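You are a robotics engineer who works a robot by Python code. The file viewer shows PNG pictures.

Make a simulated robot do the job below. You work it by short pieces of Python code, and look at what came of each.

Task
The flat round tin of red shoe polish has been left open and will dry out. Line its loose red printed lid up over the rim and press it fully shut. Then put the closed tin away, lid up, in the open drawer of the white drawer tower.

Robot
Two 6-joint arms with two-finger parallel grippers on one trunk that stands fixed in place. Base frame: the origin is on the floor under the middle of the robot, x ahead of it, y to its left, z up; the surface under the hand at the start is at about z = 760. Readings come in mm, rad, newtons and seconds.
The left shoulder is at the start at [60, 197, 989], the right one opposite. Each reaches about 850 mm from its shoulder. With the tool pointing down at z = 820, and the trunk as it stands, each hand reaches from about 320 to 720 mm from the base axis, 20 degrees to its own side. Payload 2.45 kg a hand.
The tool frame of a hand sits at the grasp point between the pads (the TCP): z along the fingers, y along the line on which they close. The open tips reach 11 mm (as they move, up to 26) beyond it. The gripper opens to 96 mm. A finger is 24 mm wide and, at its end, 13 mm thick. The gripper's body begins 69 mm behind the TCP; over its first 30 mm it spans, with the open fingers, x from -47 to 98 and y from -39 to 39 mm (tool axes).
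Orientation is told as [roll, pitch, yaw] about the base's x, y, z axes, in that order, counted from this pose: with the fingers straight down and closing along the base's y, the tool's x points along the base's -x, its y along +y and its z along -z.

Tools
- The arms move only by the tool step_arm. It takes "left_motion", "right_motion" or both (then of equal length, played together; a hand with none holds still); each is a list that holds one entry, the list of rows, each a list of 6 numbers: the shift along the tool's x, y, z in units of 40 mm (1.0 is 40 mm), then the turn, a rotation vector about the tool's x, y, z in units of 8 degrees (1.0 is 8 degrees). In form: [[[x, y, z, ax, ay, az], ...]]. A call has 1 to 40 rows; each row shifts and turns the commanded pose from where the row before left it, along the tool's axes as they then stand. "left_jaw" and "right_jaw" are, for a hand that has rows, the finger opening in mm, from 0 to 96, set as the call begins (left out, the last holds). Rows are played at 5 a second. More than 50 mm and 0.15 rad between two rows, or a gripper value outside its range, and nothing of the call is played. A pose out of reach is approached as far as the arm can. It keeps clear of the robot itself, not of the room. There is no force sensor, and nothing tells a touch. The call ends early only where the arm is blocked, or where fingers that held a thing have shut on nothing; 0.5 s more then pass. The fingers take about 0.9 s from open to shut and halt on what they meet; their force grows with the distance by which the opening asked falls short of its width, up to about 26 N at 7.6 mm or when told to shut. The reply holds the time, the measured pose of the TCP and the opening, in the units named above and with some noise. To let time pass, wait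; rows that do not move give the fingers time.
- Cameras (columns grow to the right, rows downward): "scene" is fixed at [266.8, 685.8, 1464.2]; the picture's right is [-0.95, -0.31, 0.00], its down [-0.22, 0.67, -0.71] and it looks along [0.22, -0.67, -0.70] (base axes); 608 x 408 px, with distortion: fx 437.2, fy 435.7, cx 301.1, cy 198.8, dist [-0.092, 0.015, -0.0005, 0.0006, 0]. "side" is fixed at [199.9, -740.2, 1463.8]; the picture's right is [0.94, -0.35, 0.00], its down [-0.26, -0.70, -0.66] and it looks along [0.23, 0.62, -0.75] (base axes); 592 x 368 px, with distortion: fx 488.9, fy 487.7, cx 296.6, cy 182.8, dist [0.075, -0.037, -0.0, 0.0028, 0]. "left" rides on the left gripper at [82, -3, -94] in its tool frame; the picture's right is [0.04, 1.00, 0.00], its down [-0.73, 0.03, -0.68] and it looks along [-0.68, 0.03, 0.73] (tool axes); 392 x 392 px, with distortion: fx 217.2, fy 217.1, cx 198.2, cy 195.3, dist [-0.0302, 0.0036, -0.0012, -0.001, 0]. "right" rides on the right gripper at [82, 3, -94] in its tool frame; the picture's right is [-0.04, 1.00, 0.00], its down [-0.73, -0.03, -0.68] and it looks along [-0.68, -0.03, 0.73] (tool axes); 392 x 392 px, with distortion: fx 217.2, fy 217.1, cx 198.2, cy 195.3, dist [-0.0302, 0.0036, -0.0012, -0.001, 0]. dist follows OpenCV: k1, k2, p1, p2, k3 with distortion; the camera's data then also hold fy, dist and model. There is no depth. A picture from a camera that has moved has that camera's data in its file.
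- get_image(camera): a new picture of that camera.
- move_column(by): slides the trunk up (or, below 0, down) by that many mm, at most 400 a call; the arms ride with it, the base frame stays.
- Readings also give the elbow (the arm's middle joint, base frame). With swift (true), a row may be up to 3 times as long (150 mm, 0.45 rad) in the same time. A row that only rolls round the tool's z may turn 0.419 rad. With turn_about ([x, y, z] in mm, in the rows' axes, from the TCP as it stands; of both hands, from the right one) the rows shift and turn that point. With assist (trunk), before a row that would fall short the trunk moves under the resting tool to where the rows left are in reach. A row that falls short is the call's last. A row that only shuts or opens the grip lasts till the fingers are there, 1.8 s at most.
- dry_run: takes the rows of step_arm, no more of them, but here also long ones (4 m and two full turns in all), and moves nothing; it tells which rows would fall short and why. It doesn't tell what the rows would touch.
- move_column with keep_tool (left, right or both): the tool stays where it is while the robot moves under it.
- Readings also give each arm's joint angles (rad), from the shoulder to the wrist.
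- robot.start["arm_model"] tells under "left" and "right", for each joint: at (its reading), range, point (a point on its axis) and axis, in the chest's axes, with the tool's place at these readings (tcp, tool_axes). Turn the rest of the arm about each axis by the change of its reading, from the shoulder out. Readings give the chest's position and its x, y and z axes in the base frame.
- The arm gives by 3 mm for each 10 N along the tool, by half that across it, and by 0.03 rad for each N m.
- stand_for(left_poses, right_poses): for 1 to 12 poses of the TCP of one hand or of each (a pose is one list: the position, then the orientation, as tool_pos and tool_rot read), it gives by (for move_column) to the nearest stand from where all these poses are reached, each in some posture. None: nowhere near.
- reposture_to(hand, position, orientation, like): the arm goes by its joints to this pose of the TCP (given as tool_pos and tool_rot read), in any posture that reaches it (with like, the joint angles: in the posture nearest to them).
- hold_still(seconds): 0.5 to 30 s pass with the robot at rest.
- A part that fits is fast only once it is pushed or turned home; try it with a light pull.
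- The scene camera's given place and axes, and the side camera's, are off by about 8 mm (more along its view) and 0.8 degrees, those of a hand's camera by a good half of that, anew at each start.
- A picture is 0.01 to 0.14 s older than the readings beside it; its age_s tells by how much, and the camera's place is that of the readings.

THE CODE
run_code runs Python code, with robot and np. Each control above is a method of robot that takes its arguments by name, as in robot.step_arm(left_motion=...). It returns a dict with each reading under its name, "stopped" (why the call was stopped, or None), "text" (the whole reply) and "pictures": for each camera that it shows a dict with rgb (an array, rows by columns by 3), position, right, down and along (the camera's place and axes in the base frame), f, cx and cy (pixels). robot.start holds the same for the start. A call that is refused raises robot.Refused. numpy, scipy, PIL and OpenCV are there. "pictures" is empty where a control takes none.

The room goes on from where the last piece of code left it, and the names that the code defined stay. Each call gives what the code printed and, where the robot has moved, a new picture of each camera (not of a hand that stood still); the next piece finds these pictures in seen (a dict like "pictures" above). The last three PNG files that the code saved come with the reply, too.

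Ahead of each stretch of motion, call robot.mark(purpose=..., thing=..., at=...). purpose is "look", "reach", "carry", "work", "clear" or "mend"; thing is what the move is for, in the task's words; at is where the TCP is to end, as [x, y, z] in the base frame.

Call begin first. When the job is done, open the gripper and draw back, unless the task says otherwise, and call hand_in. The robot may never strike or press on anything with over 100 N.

Request:
begin()

```text
The code runs in /workdir/runs/start0.
time: 0.0
left_tool_pos: [531.8, -80.2, 998.0]
left_tool_rot: [0.0, 0.0, -0.001]
left_opening: 96.0
left_joint angles: [-0.628, 0.972, 0.0, 0.852, -0.281, 1.531, 0.668]
left_elbow: [300.3, 89.8, 1200.4]
right_tool_pos: [370.3, -403.7, 1021.0]
right_tool_rot: [0.0, 0.001, 0.0]
right_opening: 96.0
right_joint angles: [0.33, 0.016, 0.0, 1.761, -0.347, 1.264, -0.241]
right_elbow: [100.2, -323.7, 1298.7]
trunk travel left (down, up): [-464.0, 126.0]
chest position: [0.3, -0.0, 988.1]
chest axes: [[1.0, -0.0002, -0.0006], [0.0002, 1.0, 0.0], [0.0006, 0.0, 1.0]]
at 0 s; pictures: scene, right, left, side
```

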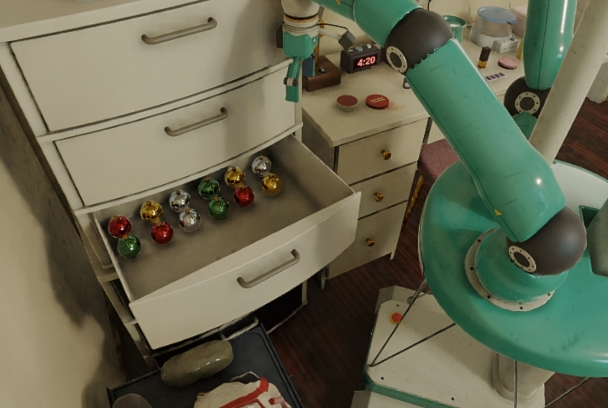

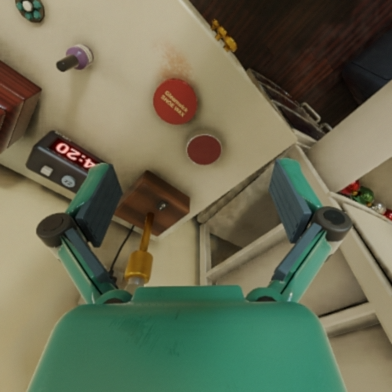

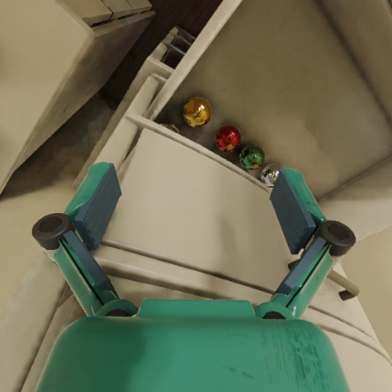

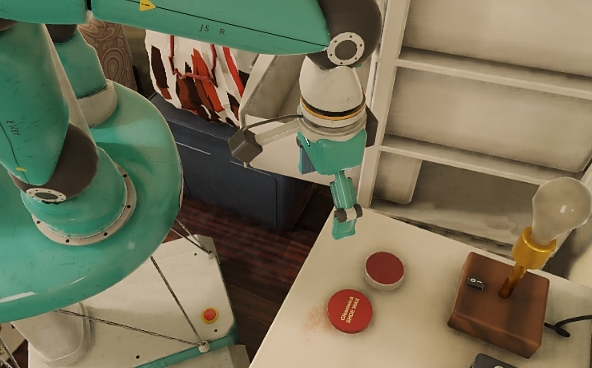

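```python
from PIL import Image
import cv2
S=robot.start
print(S.keys())
for k,v in S.items():
    if k not in('pictures',): print(k,v)
P=S['pictures']
for k,v in P.items():
    print(k,{a:(b if a!='rgb' else b.shape) for a,b in v.items()})
def save(p,name,box=None,s=3):
    im=Image.fromarray(p['rgb'])
    if box: im=im.crop(box)
    im=im.resize((int(im.width*s),int(im.height*s)),Image.BICUBIC); im.save(name)
save(P['scene'],'a.png',s=2.5);save(P['side'],'b.png',s=2.5);save(P['right'],'c.png',s=3)
```

```text
dict_keys(['stopped', 'text', 'time', 'left_tool_pos', 'left_tool_rot', 'left_opening', 'left_joint angles', 'left_elbow', 'right_tool_pos', 'right_tool_rot', 'right_opening', 'right_joint angles', 'right_elbow', 'trunk travel left (down, up)', 'chest position', 'chest axes', 'pictures', 'arm_model'])
stopped None
text time: 0.0
left_tool_pos: [531.8, -80.2, 998.0]
left_tool_rot: [0.0, 0.0, -0.001]
left_opening: 96.0
left_joint angles: [-0.628, 0.972, 0.0, 0.852, -0.281, 1.531, 0.668]
left_elbow: [300.3, 89.8, 1200.4]
right_tool_pos: [370.3, -403.7, 1021.0]
right_tool_rot: [0.0, 0.001, 0.0]
right_opening: 96.0
right_joint angles: [0.33, 0.016, 0.0, 1.761, -0.347, 1.264, -0.241]
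right_elbow: [100.2, -323.7, 1298.7]
trunk travel left (down, up): [-464.0, 126.0]
chest position: [0.3, -0.0, 988.1]
chest axes: [[1.0, -0.0002, -0.0006], [0.0002, 1.0, 0.0], [0.0006, 0.0, 1.0]]
time 0.0
left_tool_pos [531.8, -80.2, 998.0]
left_tool_rot [0.0, 0.0, -0.001]
left_opening 96.0
left_joint angles [-0.628, 0.972, 0.0, 0.852, -0.281, 1.531, 0.668]
left_elbow [300.3, 89.8, 1200.4]
right_tool_pos [370.3, -403.7, 1021.0]
right_tool_rot [0.0, 0.001, 0.0]
right_opening 96.0
right_joint angles [0.33, 0.016, 0.0, 1.761, -0.347, 1.264, -0.241]
right_elbow [100.2, -323.7, 1298.7]
trunk travel left (down, up) [-464.0, 126.0]
chest position [0.3, -0.0, 988.1]
chest axes [[1.0, -0.0002, -0.0006], [0.0002, 1.0, 0.0], [0.0006, 0.0, 1.0]]
arm_model {'left': {'at': [-0.62779, 0.97145, 0.0, 0.85224, -0.28135, 1.53083, 0.66933], 'range': [[-2.25147, 2.25147], [-1.46608, 2.05949], [0.0, 0.0], [0.03491, 2.56563], [-2.86234, 2.86234], [-2.00713, 2.00713], [-3.00197, 3.00197]], 'point': [[59.5, 143.0, -147.0], [59.4, 197.2, 1.5], [126.5, 170.9, 71.5], [299.3, 88.4, 211.3], [377.9, 38.7, 241.7], [529.9, -81.6, 234.1], [529.9, -81.6, 164.1]], 'axis': [[-0.0005, 0.3429, 0.9394], [0.5876, 0.7602, -0.2772], [0.0, 0.0, 0.0], [0.5876, 0.7602, -0.2772], [-0.7836, 0.62, 0.0395], [0.6205, 0.7842, 0.0003], [-0.0006, 0.0001, 1.0]], 'slides': [False, False, False, False, False, False, False], 'tcp': [530.0, -81.6, 12.5], 'tool_axes': [[-1.0, 0.0002, -0.0006], [0.0002, 1.0, -0.0001], [0.0006, -0.0001, -1.0]]}, 'right': {'at': [0.33022, 0.01553, 0.0, 1.76191, -0.34715, 1.26449, -0.24103], 'range': [[-2.25147, 2.25147], [-1.46608, 2.05949], [0.0, 0.0], [0.03491, 2.56563], [-2.86234, 2.86234], [-2.00713, 2.00713], [-3.00197, 3.00197]], 'point': [[59.5, -142.9, -147.0], [59.4, -197.2, 1.5], [60.9, -232.1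, 95.7], [97.8, -324.1, 311.0], [189.1, -359.0, 315.3], [368.7, -403.2, 257.0], [368.8, -403.2, 186.9]], 'axis': [[0.0005, 0.3429, -0.9394], [0.3241, 0.8886, 0.3245], [0.0, 0.0, 0.0], [0.3241, 0.8886, 0.3245], [0.926, -0.2278, -0.301], [0.2389, 0.9711, 0.0001], [0.0006, 0.0, -1.0]], 'slides': [False, False, False, False, False, False, False], 'tcp': [368.9, -403.2, 35.3], 'tool_axes': [[-1.0, 0.0002, -0.0006], [0.0002, 1.0, 0.0], [0.0006, 0.0, -1.0]]}}
scene {'position': array([ 266.8,  685.8, 1464.2]), 'right': array([-0.9505, -0.3107,  0.    ]), 'down': array([-0.2188,  0.6694, -0.71  ]), 'along': array([ 0.2206, -0.6748, -0.7042]), 'f': 437.2, 'cx': 301.1, 'cy': 198.8, 'fy': 435.7, 'dist': array([-0.092 ,  0.015 , -0.0005,  0.0006,  0.    ]), 'model': 'radial', 'age_s': 0.058, 'rgb': (408, 608, 3)}
right {'position': array([ 289.1, -399.5, 1113.9]), 'right': array([ 4.050e-02,  9.992e-01, -5.000e-04]), 'down': array([ 0.7344, -0.0295,  0.678 ]), 'along': array([ 0.6775, -0.0278, -0.735 ]), 'f': 217.2, 'cx': 198.2, 'cy': 195.3, 'fy': 217.1, 'dist': array([-0.0302,  0.0036, -0.0012, -0.001 ,  0.    ]), 'model': 'radial', 'age_s': 0.04, 'rgb': (392, 392, 3)}
left {'position': array([ 450.9,  -83.9, 1091.4]), 'right': array([-4.020e-02,  9.992e-01,  4.000e-04]), 'down': array([0.7333, 0.0292, 0.6793]), 'along': array([ 0.6788,  0.0276, -0.7339]), 'f': 217.2, 'cx': 198.2, 'cy': 195.3, 'fy': 217.1, 'dist': array([-0.0302,  0.0036, -0.0012, -0.001 ,  0.    ]), 'model': 'radial', 'age_s': 0.022, 'rgb': (392, 392, 3)}
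side {'position': array([ 199.9, -740.2, 1463.8]), 'right': array([ 0.9385, -0.3453,  0.    ]), 'down': array([-0.2584, -0.7024, -0.6632]), 'along': array([ 0.229 ,  0.6224, -0.7484]), 'f': 488.9, 'cx': 296.6, 'cy': 182.8, 'fy': 487.7, 'dist': array([ 0.075 , -0.037 , -0.    ,  0.0028,  0.    ]), 'model': 'radial', 'age_s': 0.074, 'rgb': (368, 592, 3)}
at 0 s; pictures: a.png, b.png, c.png
```

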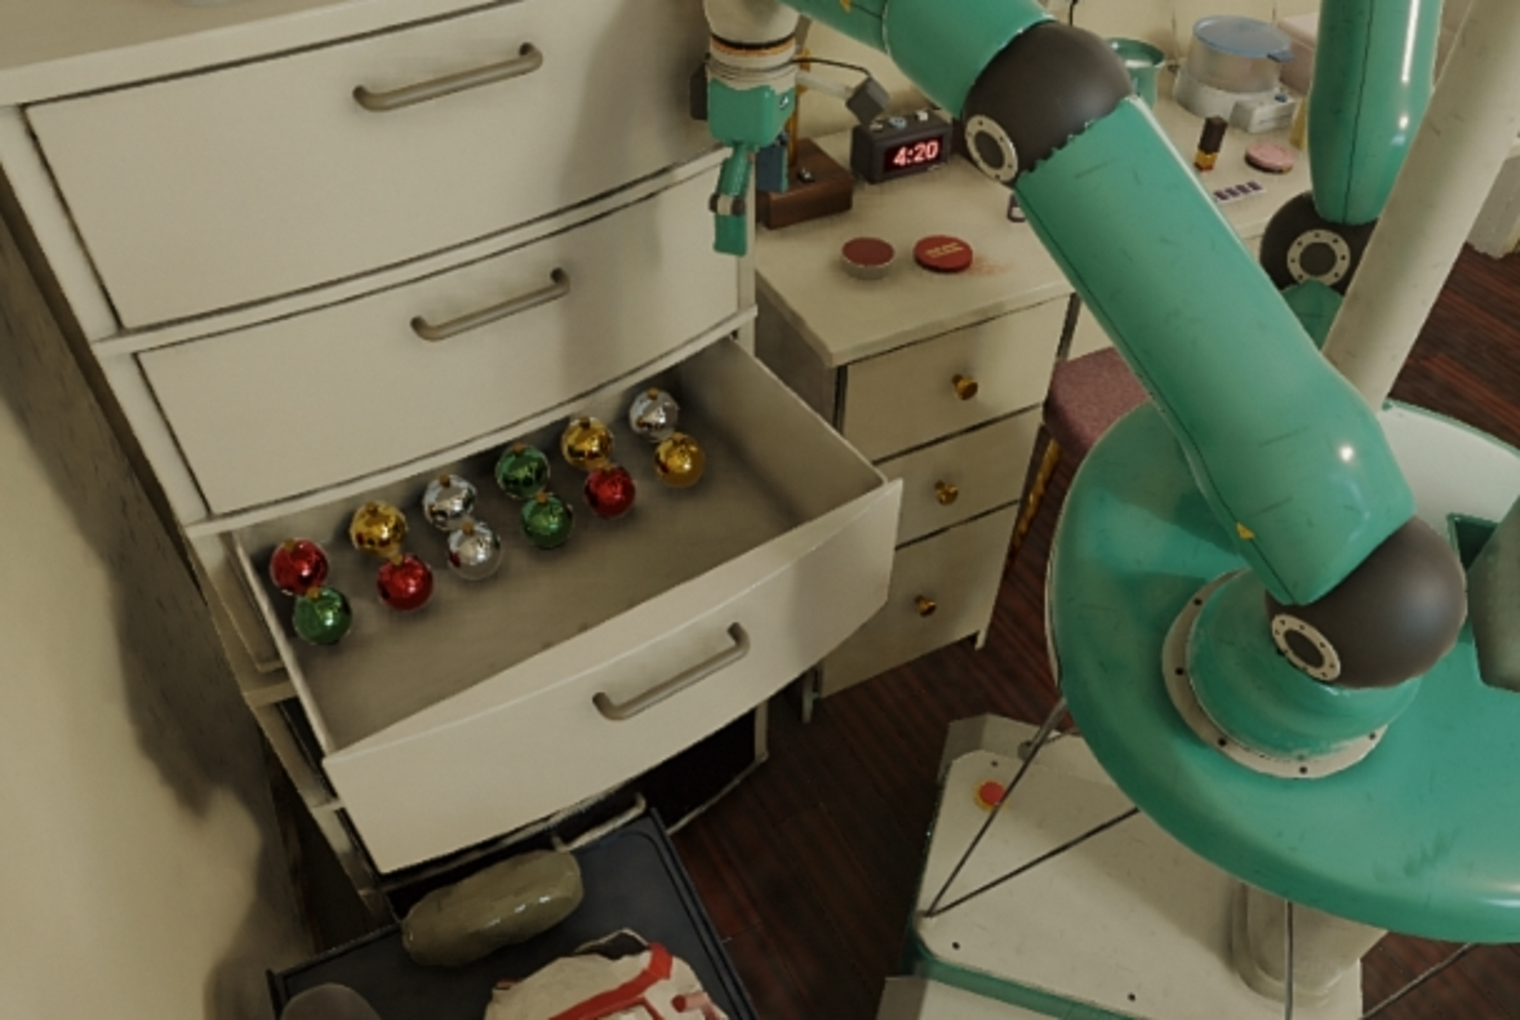

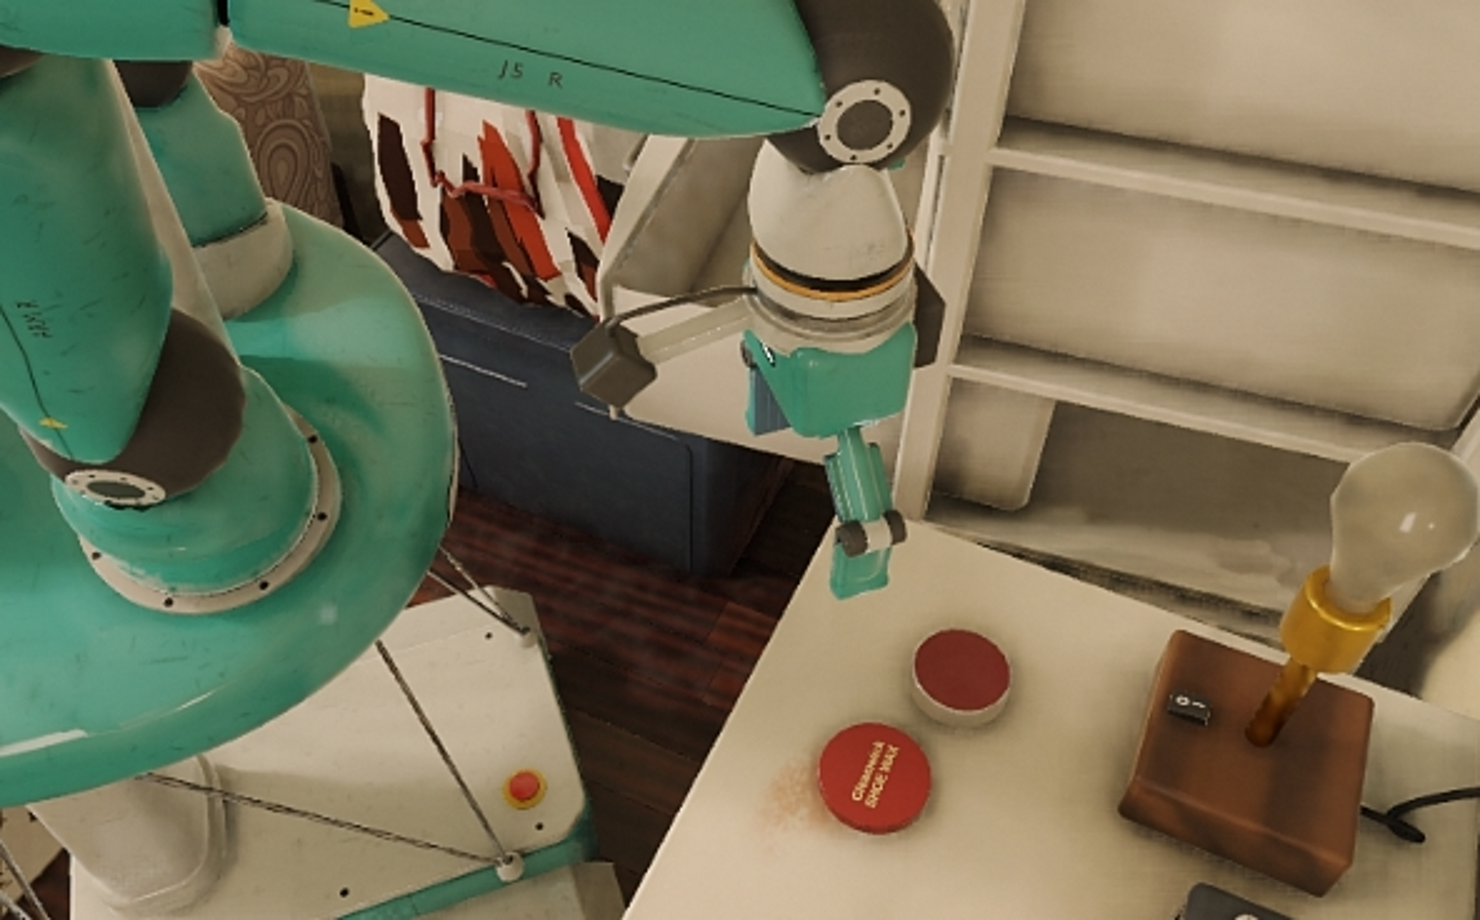

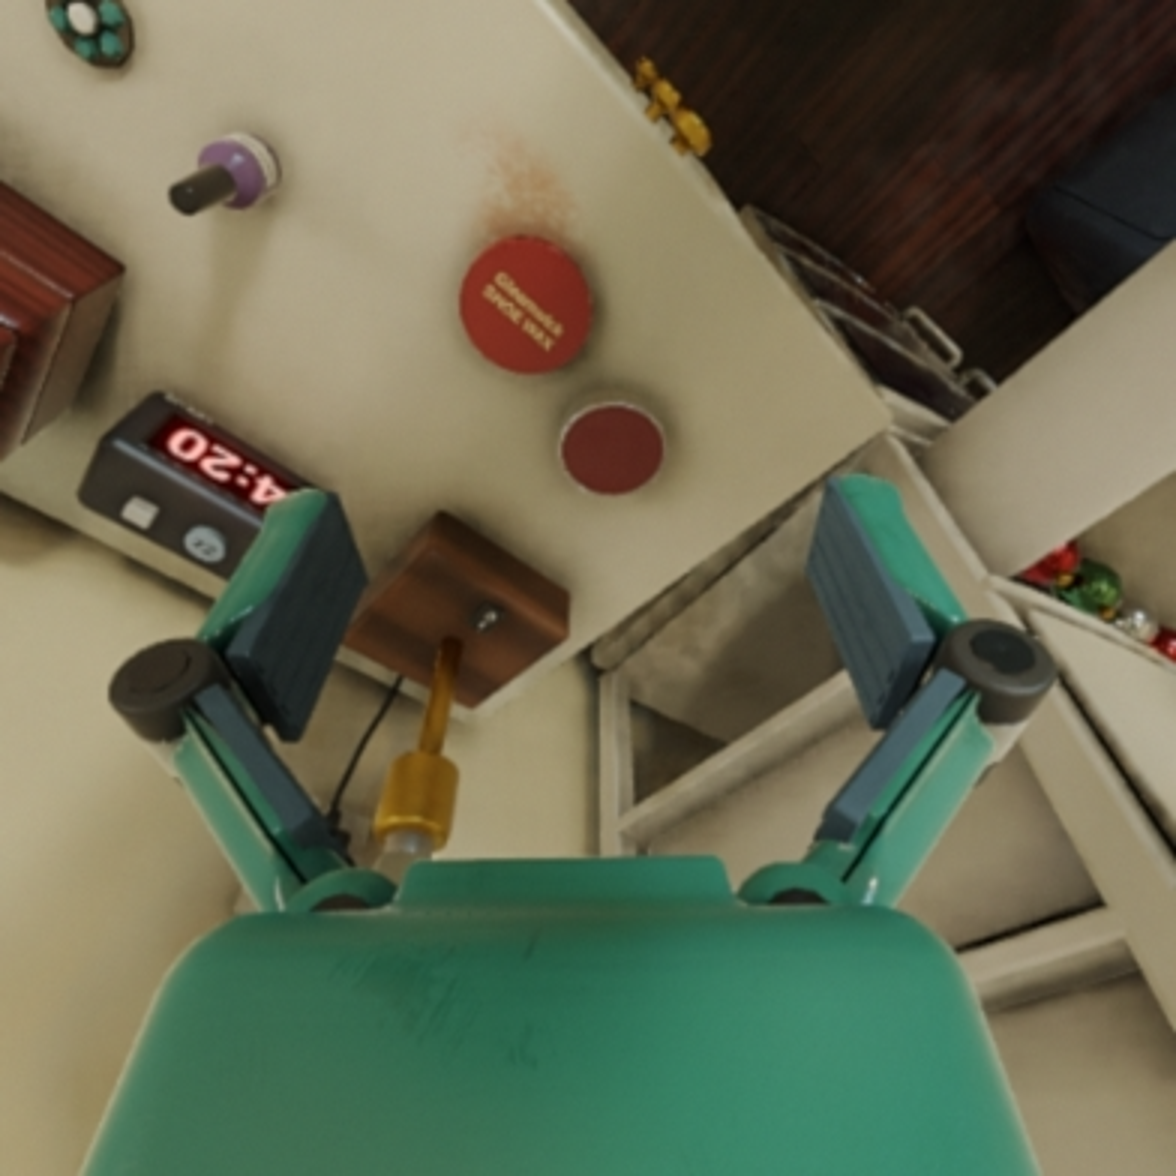

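```python
from scipy.spatial.transform import Rotation as Rot
from scipy.optimize import least_squares
def K(p): return np.array([[p['f'],0,p['cx']],[0,p['fy'],p['cy']],[0,0,1.]])
def Rm(p): return np.array([p['right'],p['down'],p['along']]).T
def ray(p,uv):
    n=cv2.undistortPoints(np.array(uv,float).reshape(-1,1,2),K(p),np.array(p['dist'])).reshape(-1,2)
    d=np.c_[n,np.ones(len(n))]@Rm(p).T
    return d/np.linalg.norm(d,axis=1)[:,None]
def onz(p,uv,z):
    d=ray(p,uv);o=np.array(p['position']);t=(z-o[2])/d[:,2]
    return o+d*t[:,None]
def proj(p,X):
    X=np.array(X,float).reshape(-1,3);c=(X-p['position'])@Rm(p)
    return cv2.projectPoints(c,np.zeros(3),np.zeros(3),K(p),np.array(p['dist']))[0].reshape(-1,2)
def tri(obs):
    A=np.zeros((3,3));b=np.zeros(3)
    for p,uv in obs:
        d=ray(p,uv)[0];M=np.eye(3)-np.outer(d,d);A+=M;b+=M@p['position']
    X=np.linalg.solve(A,b)
    return X,[ (proj(p,X)[0]-uv).round(1) for p,uv in obs]
save(P['scene'],'a.png',(320,80,400,125),s=14);save(P['side'],'b.png',(310,240,420,345),s=10);save(P['right'],'c.png',(140,65,240,175),s=10)
```

```text
at 0 s; pictures: a.png, b.png, c.png
```

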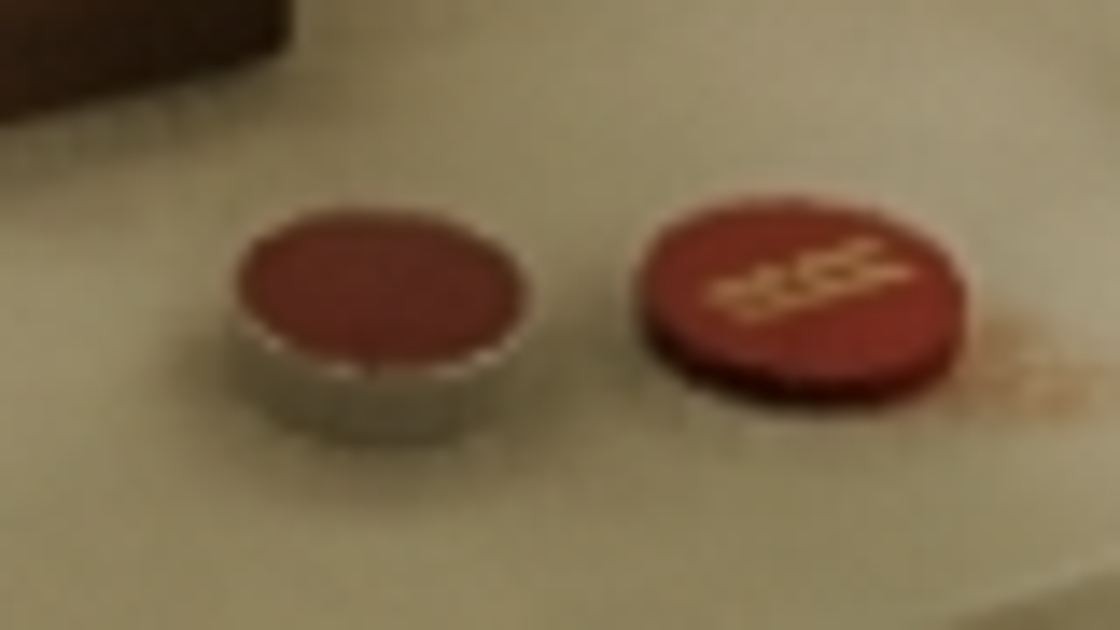

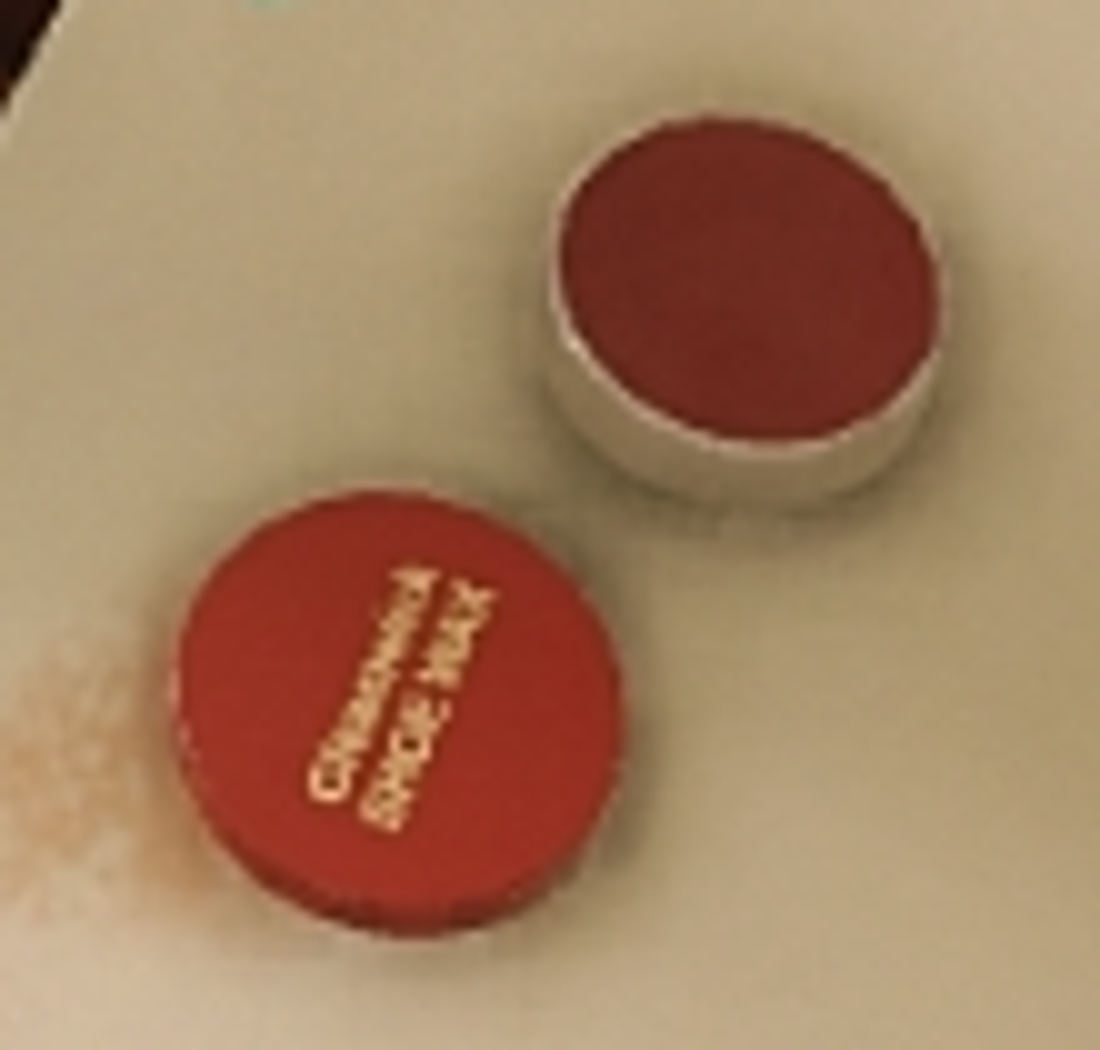

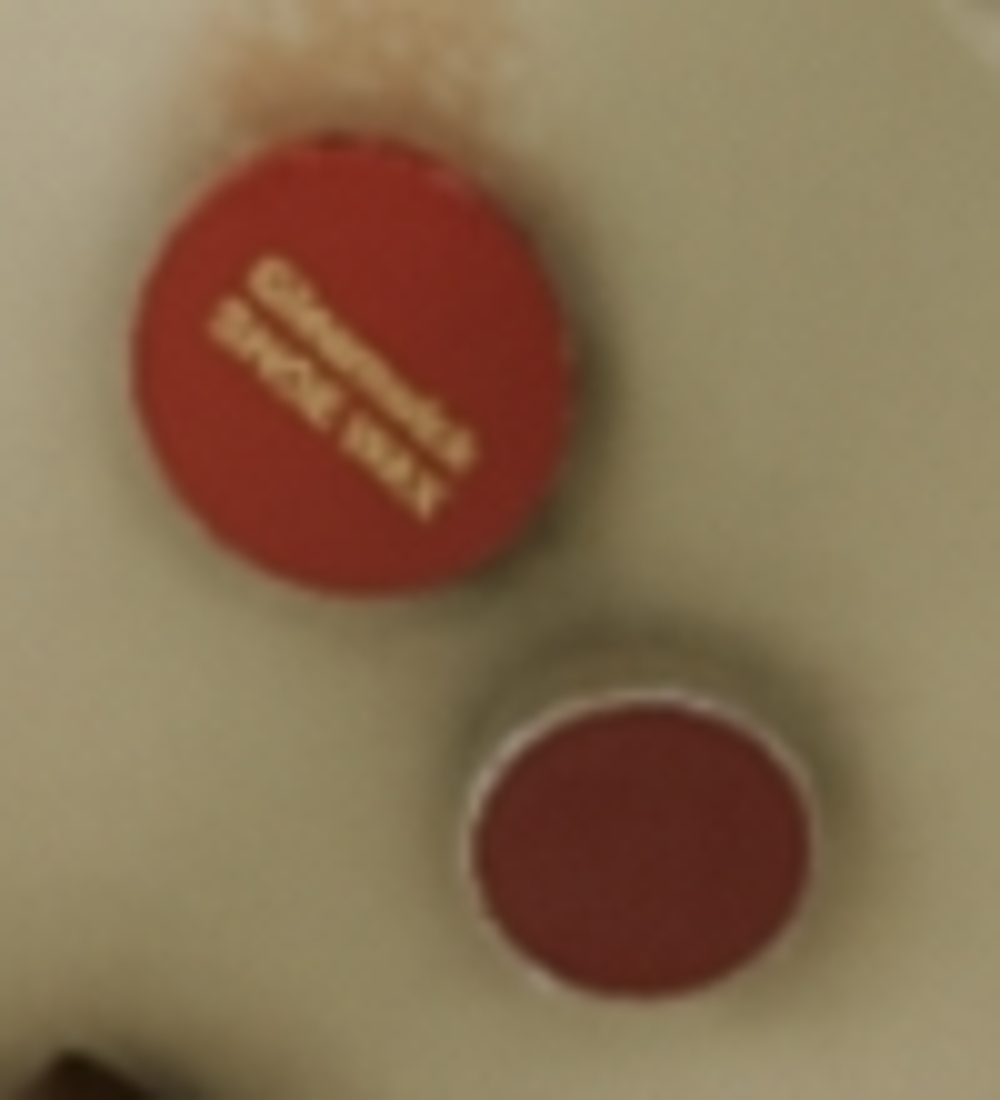

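```python
def zc(box,s,xy): return np.array(box[:2])+np.array(xy,float)/s-0.5
sc,sd,rt,lf=P['scene'],P['side'],P['right'],P['left']
tin=[(sc,zc((320,80),14,(381,287))),(sd,zc((310,240),10,(749,279))),(rt,zc((140,65),10,(641,850)))]
lid=[(sc,zc((320,80),14,(803,287))),(sd,zc((310,240),10,(400,698))),(rt,zc((140,65),10,(352,372)))]
for n,o in(('tin',tin),('lid',lid)):
    print(n,tri(o),tri(o[1:]),tri([o[0],o[2]]))
    for z in (760,770,780): print(z,[onz(p,uv,z).round(1) for p,uv in o])
# desk corner
o=[(sc,np.array([835,357])/2.5-.5),(rt,np.array([890,415])/3-.5)]
print('corner',tri(o))
# sizes
for z in (770,780):
    print(np.linalg.norm(np.diff(onz(rt,[zc((140,65),10,(472,850)),zc((140,65),10,(811,850))],z),axis=0)),np.linalg.norm(np.diff(onz(rt,[zc((140,65),10,(131,365)),zc((140,65),10,(575,365))],z),axis=0)))
save(P['left'],'a.png',s=3);save(P['scene'],'b.png',(70,120,380,360),s=4.5)
```

```text
tin (array([ 481.0165049 , -395.48778568,  784.28035976]), [array([ 0.2, -0.6]), array([2.7, 0. ]), array([ 1.6, -2.4])]) (array([ 474.51365446, -399.17171527,  797.56130123]), [array([ 1.2, -1.4]), array([-0.6, -1.6])]) (array([ 484.02890301, -397.87977553,  782.22308685]), [array([-0.6, -0.6]), array([ 0.2, -1.4])])
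760 [array([[ 488.6, -430.8,  760. ]]), array([[ 486.9, -381.6,  760. ]]), array([[ 500.1, -398.2,  760. ]])]
770 [array([[ 485.4, -415. ,  770. ]]), array([[ 482.9, -386.7,  770. ]]), array([[ 494.1, -398.2,  770. ]])]
780 [array([[ 482.3, -399.1,  780. ]]), array([[ 478.8, -391.8,  780. ]]), array([[ 488.1, -398.2,  780. ]])]
lid (array([ 400.9948356 , -438.16366778,  774.90584805]), [array([-0.2, -0.5]), array([ 2.6, -0.3]), array([ 1. , -3.5])]) (array([ 399.22054621, -439.55140513,  782.36088619]), [array([ 2.3, -1.5]), array([-0.5, -3. ])]) (array([ 403.39685741, -439.94456956,  773.41928716]), [array([-0.9, -0.5]), array([ 0. , -2.2])])
760 [array([[ 402.9, -459.8,  760. ]]), array([[ 401.3, -430.7,  760. ]]), array([[ 411.3, -442. ,  760. ]])]
770 [array([[ 400.9, -443.5,  770. ]]), array([[ 398.5, -435.1,  770. ]]), array([[ 407.9, -440.8,  770. ]])]
780 [array([[ 399. , -427.2,  780. ]]), array([[ 395.6, -439.5,  780. ]]), array([[ 404.4, -439.6,  780. ]])]
corner (array([ 479.54631896, -228.95325101,  753.80416651]), [array([-1.7, -1.2]), array([ 0.7, -3.1])])
61.19666397146713 68.559002003635
59.41717388796999 66.56542823208409
at 0 s; pictures: a.png, b.png
```

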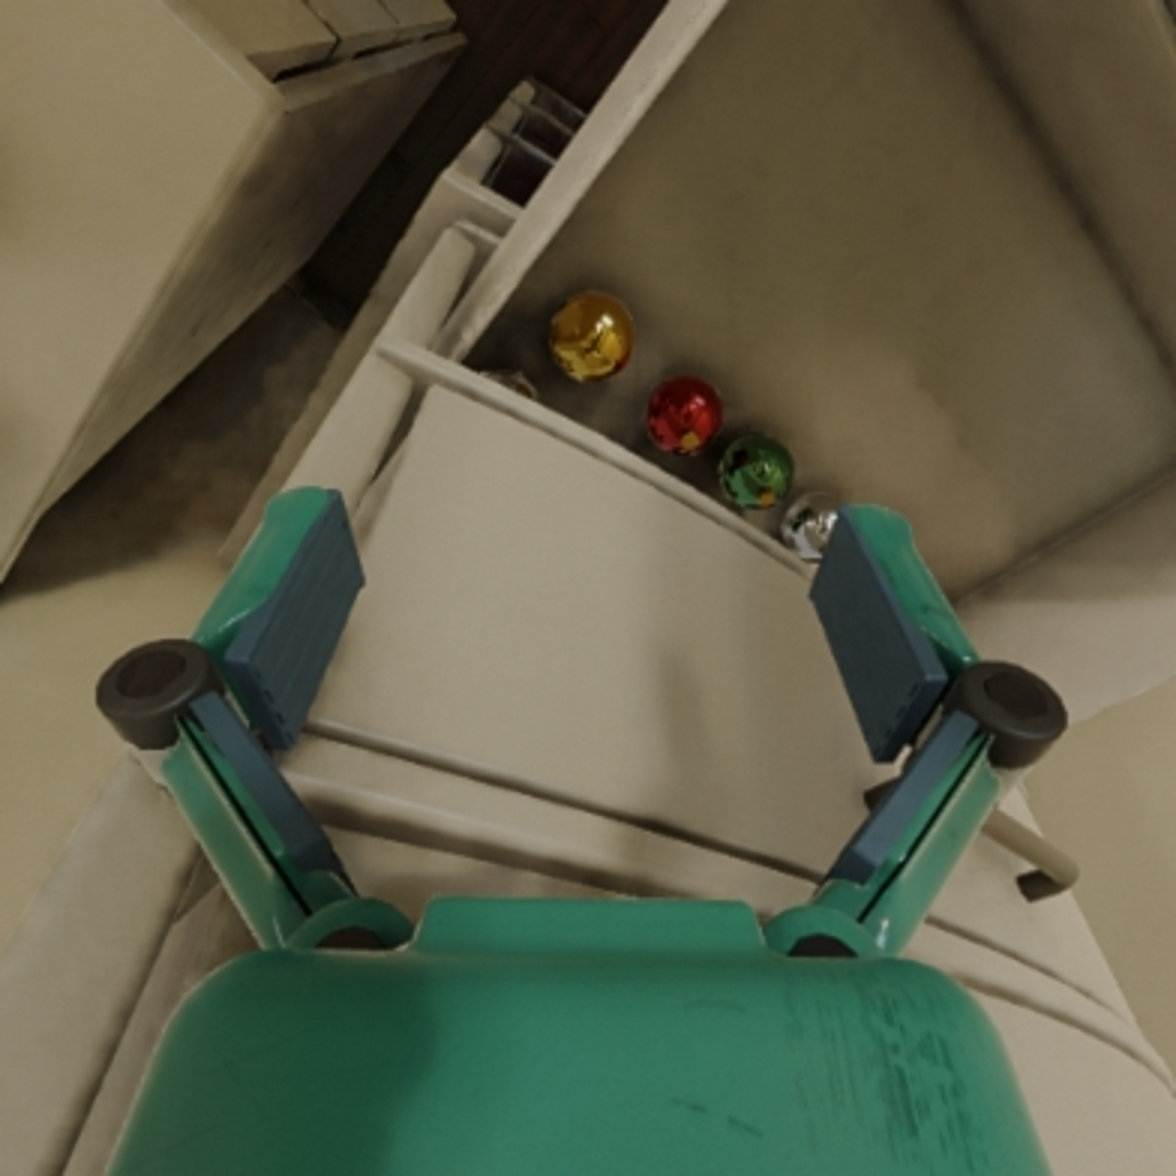

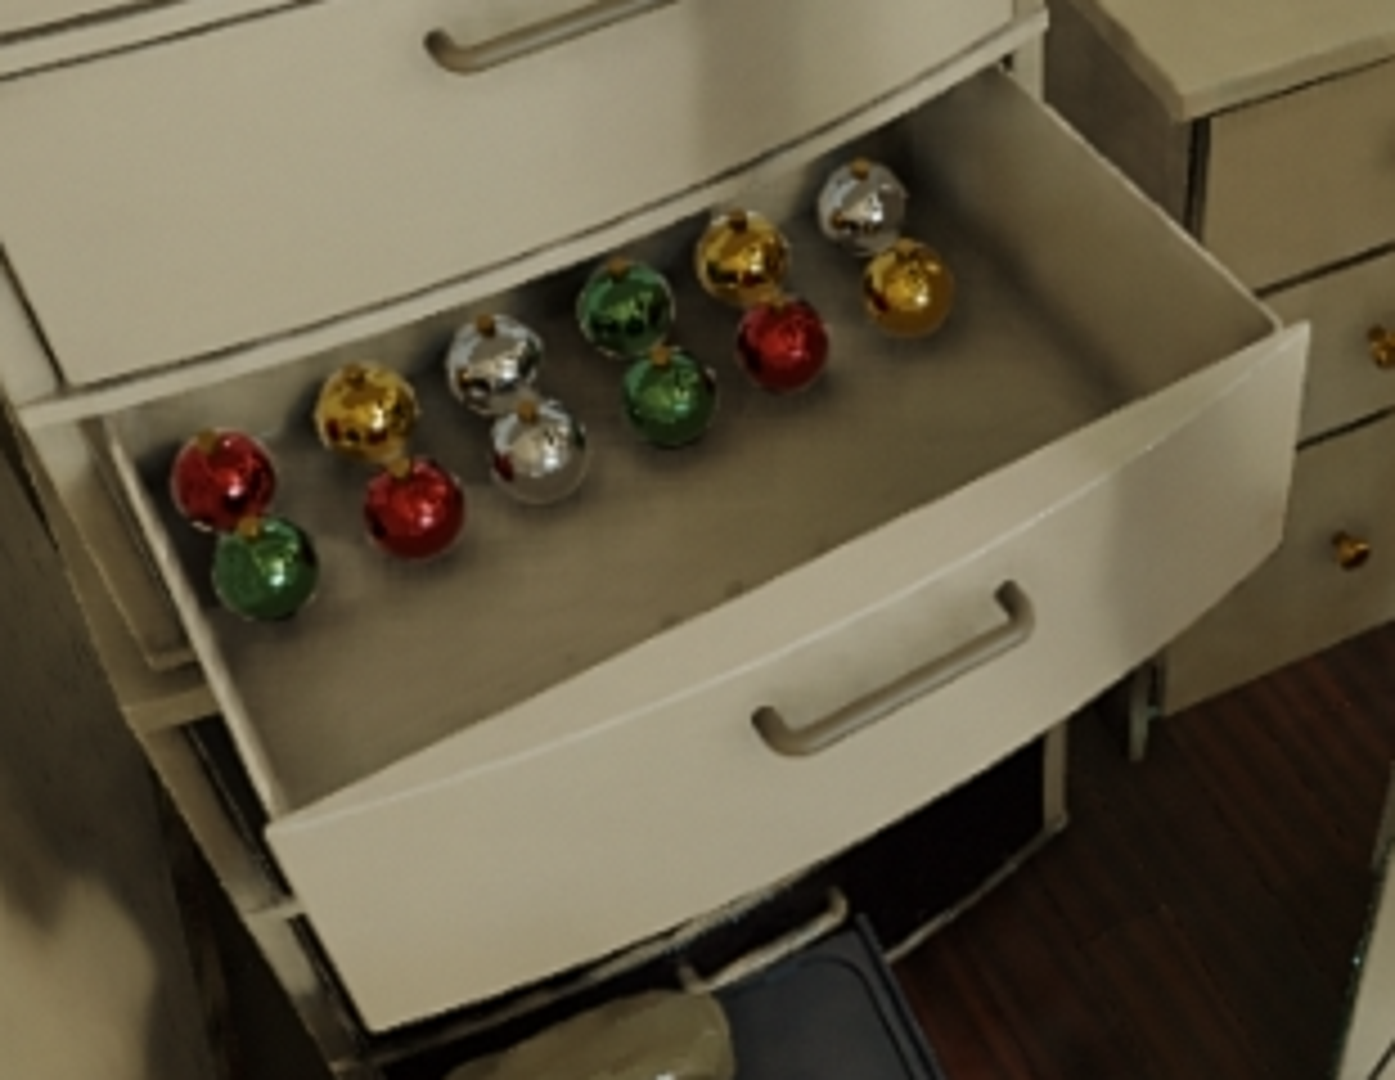

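```python
s_=lambda x,y: zc((70,120),4.5,(x,y))
h_=lambda x,y: zc((0,0),3,(x,y))
d_=lambda x,y: zc((0,0),2.5,(x,y))
F={'deskc':[('scene',s_(1183,97)),('right',h_(889,412)),('left',h_(277,93))],
'gold':[('scene',s_(908,288)),('left',h_(591,336))],
'red':[('scene',s_(783,344)),('left',h_(684,415))],
'green':[('scene',s_(670,396)),('left',h_(756,471)),('right',h_(1088,586))],
'silver':[('scene',s_(539,450)),('left',h_(815,526))],
'frontTop':[('scene',s_(1308,322)),('side',d_(599,266))],
'frontBot':[('scene',s_(1282,540)),('side',d_(612,418))],
'rail':[('scene',s_(1046,12)),('left',h_(378,345)),('right',h_(986,579))],
'tin':[('scene',tin[0][1]),('side',tin[1][1]),('right',tin[2][1])],
'lid':[('scene',lid[0][1]),('side',lid[1][1]),('right',lid[2][1])],
}
for n,o in F.items():
    X,r=tri([(P[c],uv) for c,uv in o]);print(n,X.round(1),r)
def adj(p,x):
    q=dict(p);R=Rot.from_rotvec(x[3:6]).as_matrix()
    q['position']=p['position']+x[:3]
    for k in('right','down','along'): q[k]=R@p[k]
    return q
cams=['scene','side','right','left']
X0=np.array([tri([(P[c],uv) for c,uv in o])[0] for o in F.values()])
def res(x):
    r=[];C={}
    for i,c in enumerate(cams):
        C[c]=adj(P[c],x[6*i:6*i+6]);k=1 if i<2 else .55
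        r+=list(x[6*i:6*i+3]/(5*k))+list(x[6*i+3:6*i+6]/(np.radians(.5)*k))
    X=x[24:].reshape(-1,3)
    for j,(n,o) in enumerate(F.items()):
        for c,uv in o: r+=list((proj(C[c],X[j])[0]-uv)/(.3 if n in('tin','lid') else .7))
    return np.array(r)
so=least_squares(res,np.r_[np.zeros(24),X0.ravel()],x_scale='jac')
print(so.cost);print(np.c_[so.x[:24].reshape(4,6)[:,:3],np.degrees(so.x[:24].reshape(4,6)[:,3:])].round(2))
for n,X in zip(F,so.x[24:].reshape(-1,3)):print(n,X.round(1))
C={c:adj(P[c],so.x[6*i:6*i+6]) for i,c in enumerate(cams)}
```

```text
deskc [ 483.2 -224.9  751.7] [array([-2.3,  1.3]), array([ 2.3, -0.8]), array([-7. , -3.2])]
gold [602.7 -80.7 696.8] [array([-1.5, -0.7]), array([ 0. , -2.5])]
red [653.3 -17.  695.9] [array([-1.5, -0.9]), array([ 0.2, -2.2])]
green [699.8  36.  687.8] [array([-1.8, -0.1]), array([-2.6, -2. ]), array([2.2, 0.3])]
silver [745.2  96.4 692.9] [array([-0.9, -0.7]), array([ 0.2, -1.1])]
frontTop [355.4  18.9 831.6] [array([-0.4, -0.2]), array([-0.4,  0.1])]
frontBot [352.4  11.2 664.1] [array([0.6, 0.2]), array([ 0.7, -0.2])]
rail [ 554.  -174.8  831.6] [array([-3.1,  0.9]), array([-6.8, -5.7]), array([2.6, 0.7])]
tin [ 481.  -395.5  784.3] [array([ 0.2, -0.6]), array([2.7, 0. ]), array([ 1.6, -2.4])]
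lid [ 401.  -438.2  774.9] [array([-0.2, -0.5]), array([ 2.6, -0.3]), array([ 1. , -3.5])]
10.71588629076215
[[ 5.13  2.22 -0.49  0.35 -0.09  0.18]
 [ 2.39 -2.91  1.84 -0.38 -0.63  0.13]
 [-0.2   2.77  1.11  0.24  0.05  0.05]
 [-2.08 -2.56 -1.52 -0.08 -0.03  0.05]]
deskc [ 485.5 -221.5  748.3]
gold [611.8 -83.4 679.8]
red [663.2 -17.4 680.5]
green [704.9  41.5 682.5]
silver [755.6  99.2 680. ]
frontTop [364.6  20.7 822.9]
frontBot [362.8  12.5 652.7]
rail [ 558.6 -171.2  828. ]
tin [ 492.2 -393.6  772.6]
lid [ 410.6 -437.7  761.9]
at 0 s; pictures: none, as the robot has not moved
```

```python
r=robot.get_image(camera='right');print(r['text']);print(r.keys())
for i in range(4):
    r=robot.get_image(camera='right');p=r['pictures']['right'];print(r.get('time'),r.get('right_tool_pos'),r.get('right_tool_rot'),p['position'],p['along'],p['right'])
print(robot.stand_for(right_poses=[[408,-439,782,0,0,.49],[488,-395,785,0,0,.49],[400,-150,920,0,0,.6],[550,70,900,0,0,.8],[550,70,680,0,0,.8]])['text'])
```

```text
taken
dict_keys(['stopped', 'text', 'taken', 'pictures'])
None None None [ 289.1 -399.5 1113.9] [ 0.6775 -0.0278 -0.735 ] [ 4.050e-02  9.992e-01 -5.000e-04]
None None None [ 289.1 -399.5 1113.9] [ 0.6775 -0.0278 -0.735 ] [ 4.050e-02  9.992e-01 -5.000e-04]
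None None None [ 289.1 -399.5 1113.9] [ 0.6775 -0.0278 -0.735 ] [ 4.050e-02  9.992e-01 -5.000e-04]
None None None [ 289.1 -399.5 1113.9] [ 0.6775 -0.0278 -0.735 ] [ 4.050e-02  9.992e-01 -5.000e-04]
by: None
at 0 s; pictures: scene, side
```

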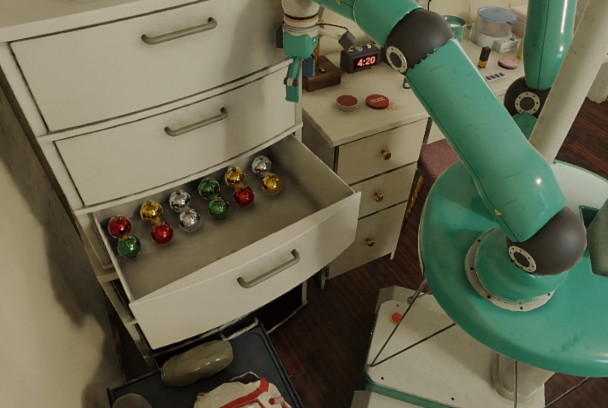

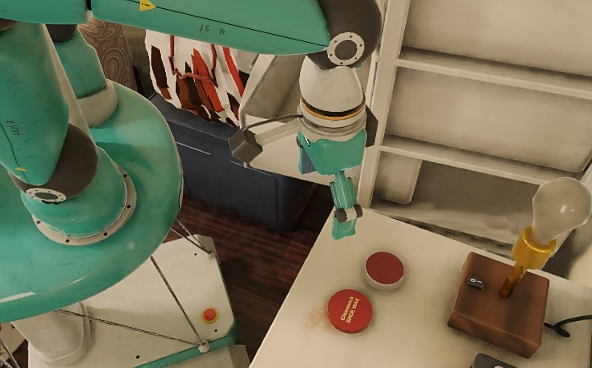

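```python
for ps in [[408,-439,782,0,0,.49],[488,-395,785,0,0,.49],[400,-150,920,0,0,.6],[550,70,900,0,0,.8],[550,70,680,0,0,.8],[520,30,680,0,0,.5],[520,30,900,0,0,.5],[500,30,680,0,0,.5],[500,30,900,0,0,.5],[480,20,680,0,0,.5],[480,20,900,0,0,.5],[500,0,680,0,0,-1],[500,0,900,0,0,-1]]:
    print(ps,robot.stand_for(right_poses=[ps])['text'])
AM=S['arm_model']
def fk(hand,q,chest=np.array([0.3,0,988.1]),pts=False):
    m=AM[hand];R=np.eye(3);t=np.zeros(3);L=[]
    for i in range(7):
        a=np.array(m['axis'][i]);p=np.array(m['point'][i]);L.append(R@p+t+chest)
        if np.linalg.norm(a)==0: continue
        Ri=Rot.from_rotvec(a/np.linalg.norm(a)*(q[i]-m['at'][i])).as_matrix()
        t=t+R@(p-Ri@p);R=R@Ri
    X=R@np.array(m['tcp'])+t+chest;A=R@np.array(m['tool_axes']).T
    return (X,A,np.array(L)) if pts else (X,A)
R0=np.diag([-1.,1,-1])
def Rof(rpy): return Rot.from_euler('xyz',rpy).as_matrix()@R0
def ik(hand,pos,rpy,q0=None,chest=np.array([0.3,0,988.1])):
    m=AM[hand];q0=np.array(q0 if q0 is not None else m['at']);idx=[0,1,3,4,5,6];Rt=Rof(rpy)
    def f(x):
        q=np.zeros(7);q[idx]=x;X,A=fk(hand,q,chest)
        return np.r_[X-pos,300*Rot.from_matrix(A@Rt.T).as_rotvec()]
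    rg=np.array(m['range'])[idx]
    s=least_squares(f,np.clip(q0[idx],rg[:,0]+1e-4,rg[:,1]-1e-4),bounds=(rg[:,0],rg[:,1]));q=np.zeros(7);q[idx]=s.x
    return q,np.linalg.norm(s.fun)
for ps in [[550,70,680,0,0,.8],[550,70,900,0,0,.8],[520,30,680,0,0,.5],[520,30,900,0,0,.5],[488,-395,785,0,0,.49]]:
    q,e=ik('right',ps[:3],ps[3:]);print(ps,q.round(2),round(e,1),fk('right',q,pts=True)[2][[1,3,5]].round())
```

```text
[408, -439, 782, 0, 0, 0.49] by: 0.0
[488, -395, 785, 0, 0, 0.49] by: 0.0
[400, -150, 920, 0, 0, 0.6] by: 0.0
[550, 70, 900, 0, 0, 0.8] by: None
[550, 70, 680, 0, 0, 0.8] by: 0.0
[520, 30, 680, 0, 0, 0.5] by: 100.0
[520, 30, 900, 0, 0, 0.5] by: None
[500, 30, 680, 0, 0, 0.5] by: 100.0
[500, 30, 900, 0, 0, 0.5] by: None
[480, 20, 680, 0, 0, 0.5] by: -200.0
[480, 20, 900, 0, 0, 0.5] by: None
[500, 0, 680, 0, 0, -1] by: 100.0
[500, 0, 900, 0, 0, -1] by: None
[550, 70, 680, 0, 0, 0.8] [-0.42  1.38  0.    1.11 -0.43  0.85 -0.06] 0.0 [[  60. -197.  990.]
 [ 366.  -78. 1065.]
 [ 550.   70.  902.]]
[550, 70, 900, 0, 0, 0.8] [-0.54  1.04  0.    1.04 -0.31  1.26 -0.13] 0.0 [[  60. -197.  990.]
 [ 322.  -96. 1175.]
 [ 550.   70. 1122.]]
[520, 30, 680, 0, 0, 0.5] [-0.38  1.25  0.    1.4  -0.52  0.7   0.31] 0.0 [[  60. -197.  990.]
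 [ 365. -108. 1100.]
 [ 520.   30.  902.]]
[520, 30, 900, 0, 0, 0.5] [-0.51  0.87  0.    1.35 -0.34  1.13  0.19] 0.0 [[  60. -197.  990.]
 [ 303. -134. 1214.]
 [ 520.   30. 1122.]]
[488, -395, 785, 0, 0, 0.49] [ 0.4   0.64  0.    1.66 -0.48  0.76 -0.55] 0.0 [[  60. -197.  990.]
 [ 270. -365. 1192.]
 [ 488. -395. 1007.]]
at 0 s; pictures: scene, side
```

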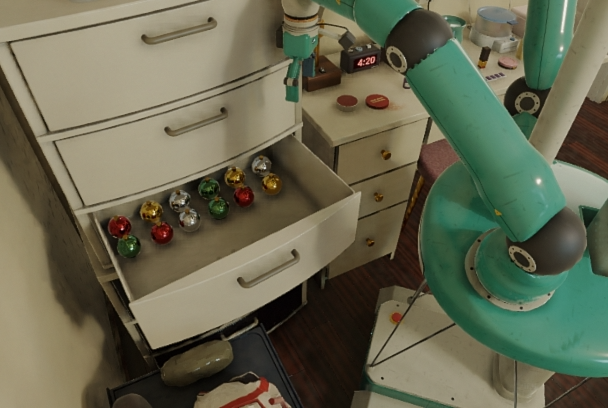

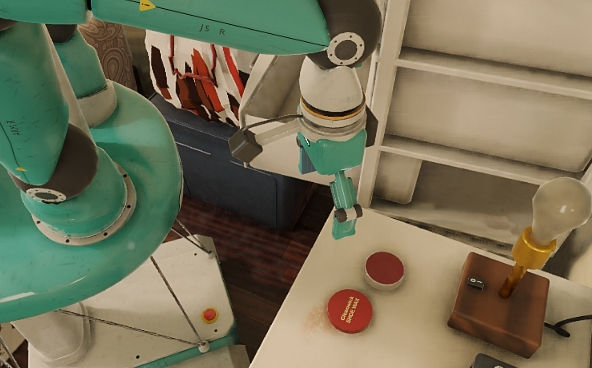

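```python
from scipy.interpolate import BSpline
CMD={'right':(np.array(S['right_tool_pos']),Rof([0,0,0])),'left':(np.array(S['left_tool_pos']),Rof([0,0,0]))}
def ease(n):
    t=np.arange(1,n+1)/n; return 0.5*(3*t**2-2*t**3)+0.5*(0.5-0.5*np.cos(np.pi*t))
def path(start,pts,rpy,n):
    p0,Ra=start;cp=np.vstack([p0]+[np.array(p,float) for p in pts]);k=min(2,len(cp)-1)
    kn=np.r_[[0]*k,np.linspace(0,1,len(cp)-k+1),[1]*k];D=BSpline(kn,cp,k)(np.linspace(0,1,600))
    L=np.r_[0,np.cumsum(np.linalg.norm(np.diff(D,axis=0),axis=1))]+np.arange(600)*1e-9
    s=ease(n);Ps=np.array([np.interp(s*L[-1],L,D[:,i]) for i in range(3)]).T
    Rb=Rof(rpy) if rpy is not None else Ra
    rv=Rot.from_matrix(Rb@Ra.T).as_rotvec()
    return [(Ps[i],Rot.from_rotvec(rv*s[i]).as_matrix()@Ra) for i in range(n)]
def rows(start,poses):
    p,R=start;out=[]
    for q,Q in poses:
        out.append([float(v) for v in np.r_[R.T@(q-p)/40,np.degrees(Rot.from_matrix(R.T@Q).as_rotvec())/8]]);p,R=q,Q
    return out
LOG=[]
def go(hand,pts,rpy,n,jaw=None,dry=False,hold=0):
    ps=path(CMD[hand],pts,rpy,n);rw=rows(CMD[hand],ps)+[[0.]*6]*hold
    kw={hand+'_motion':[rw]}
    if dry:
        r=robot.dry_run(**kw);print(r['text']);return r
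    if jaw is not None: kw[hand+'_jaw']=jaw
    r=robot.step_arm(**kw);CMD[hand]=ps[-1];LOG.append((hand,ps[-1],r))
    print('t',r['time'],'stopped',r['stopped'],'cmd',ps[-1][0].round(1),'got',r[hand+'_tool_pos'],r[hand+'_tool_rot'],r[hand+'_opening'],r[hand+'_joint angles'],r.get('chest position'))
    return r
def avg(cam,n=6):
    L=[robot.get_image(camera=cam)['pictures'][cam] for i in range(n)]
    p=dict(L[-1]);p['f32']=np.mean([l['rgb'].astype(np.float32) for l in L],0);p['rgb']=p['f32'].round().astype(np.uint8);return p
V=[avg('right')];VS=[avg('side')];VC=[avg('scene')];VL=[avg('left')]
go('right',[[408,-439,885]],[0,0,.49],9,dry=True)
robot.mark(purpose='reach',thing='red printed lid',at=[408,-439,782])
r=go('right',[[405,-437,940],[408,-439,880]],[0,0,.49],9,jaw=96)
print(r['pictures'].keys())
```

```text
every row is in reach
t 2.8 stopped None cmd [ 408. -439.  880.] got [408.1, -437.7, 882.5] [0.003, -0.001, 0.484] 96.0 [0.496, 0.298, 0.0, 1.817, -0.394, 0.895, -0.752] [0.3, -0.0, 988.1]
dict_keys([])
at 3 s; pictures: scene, right, side
```

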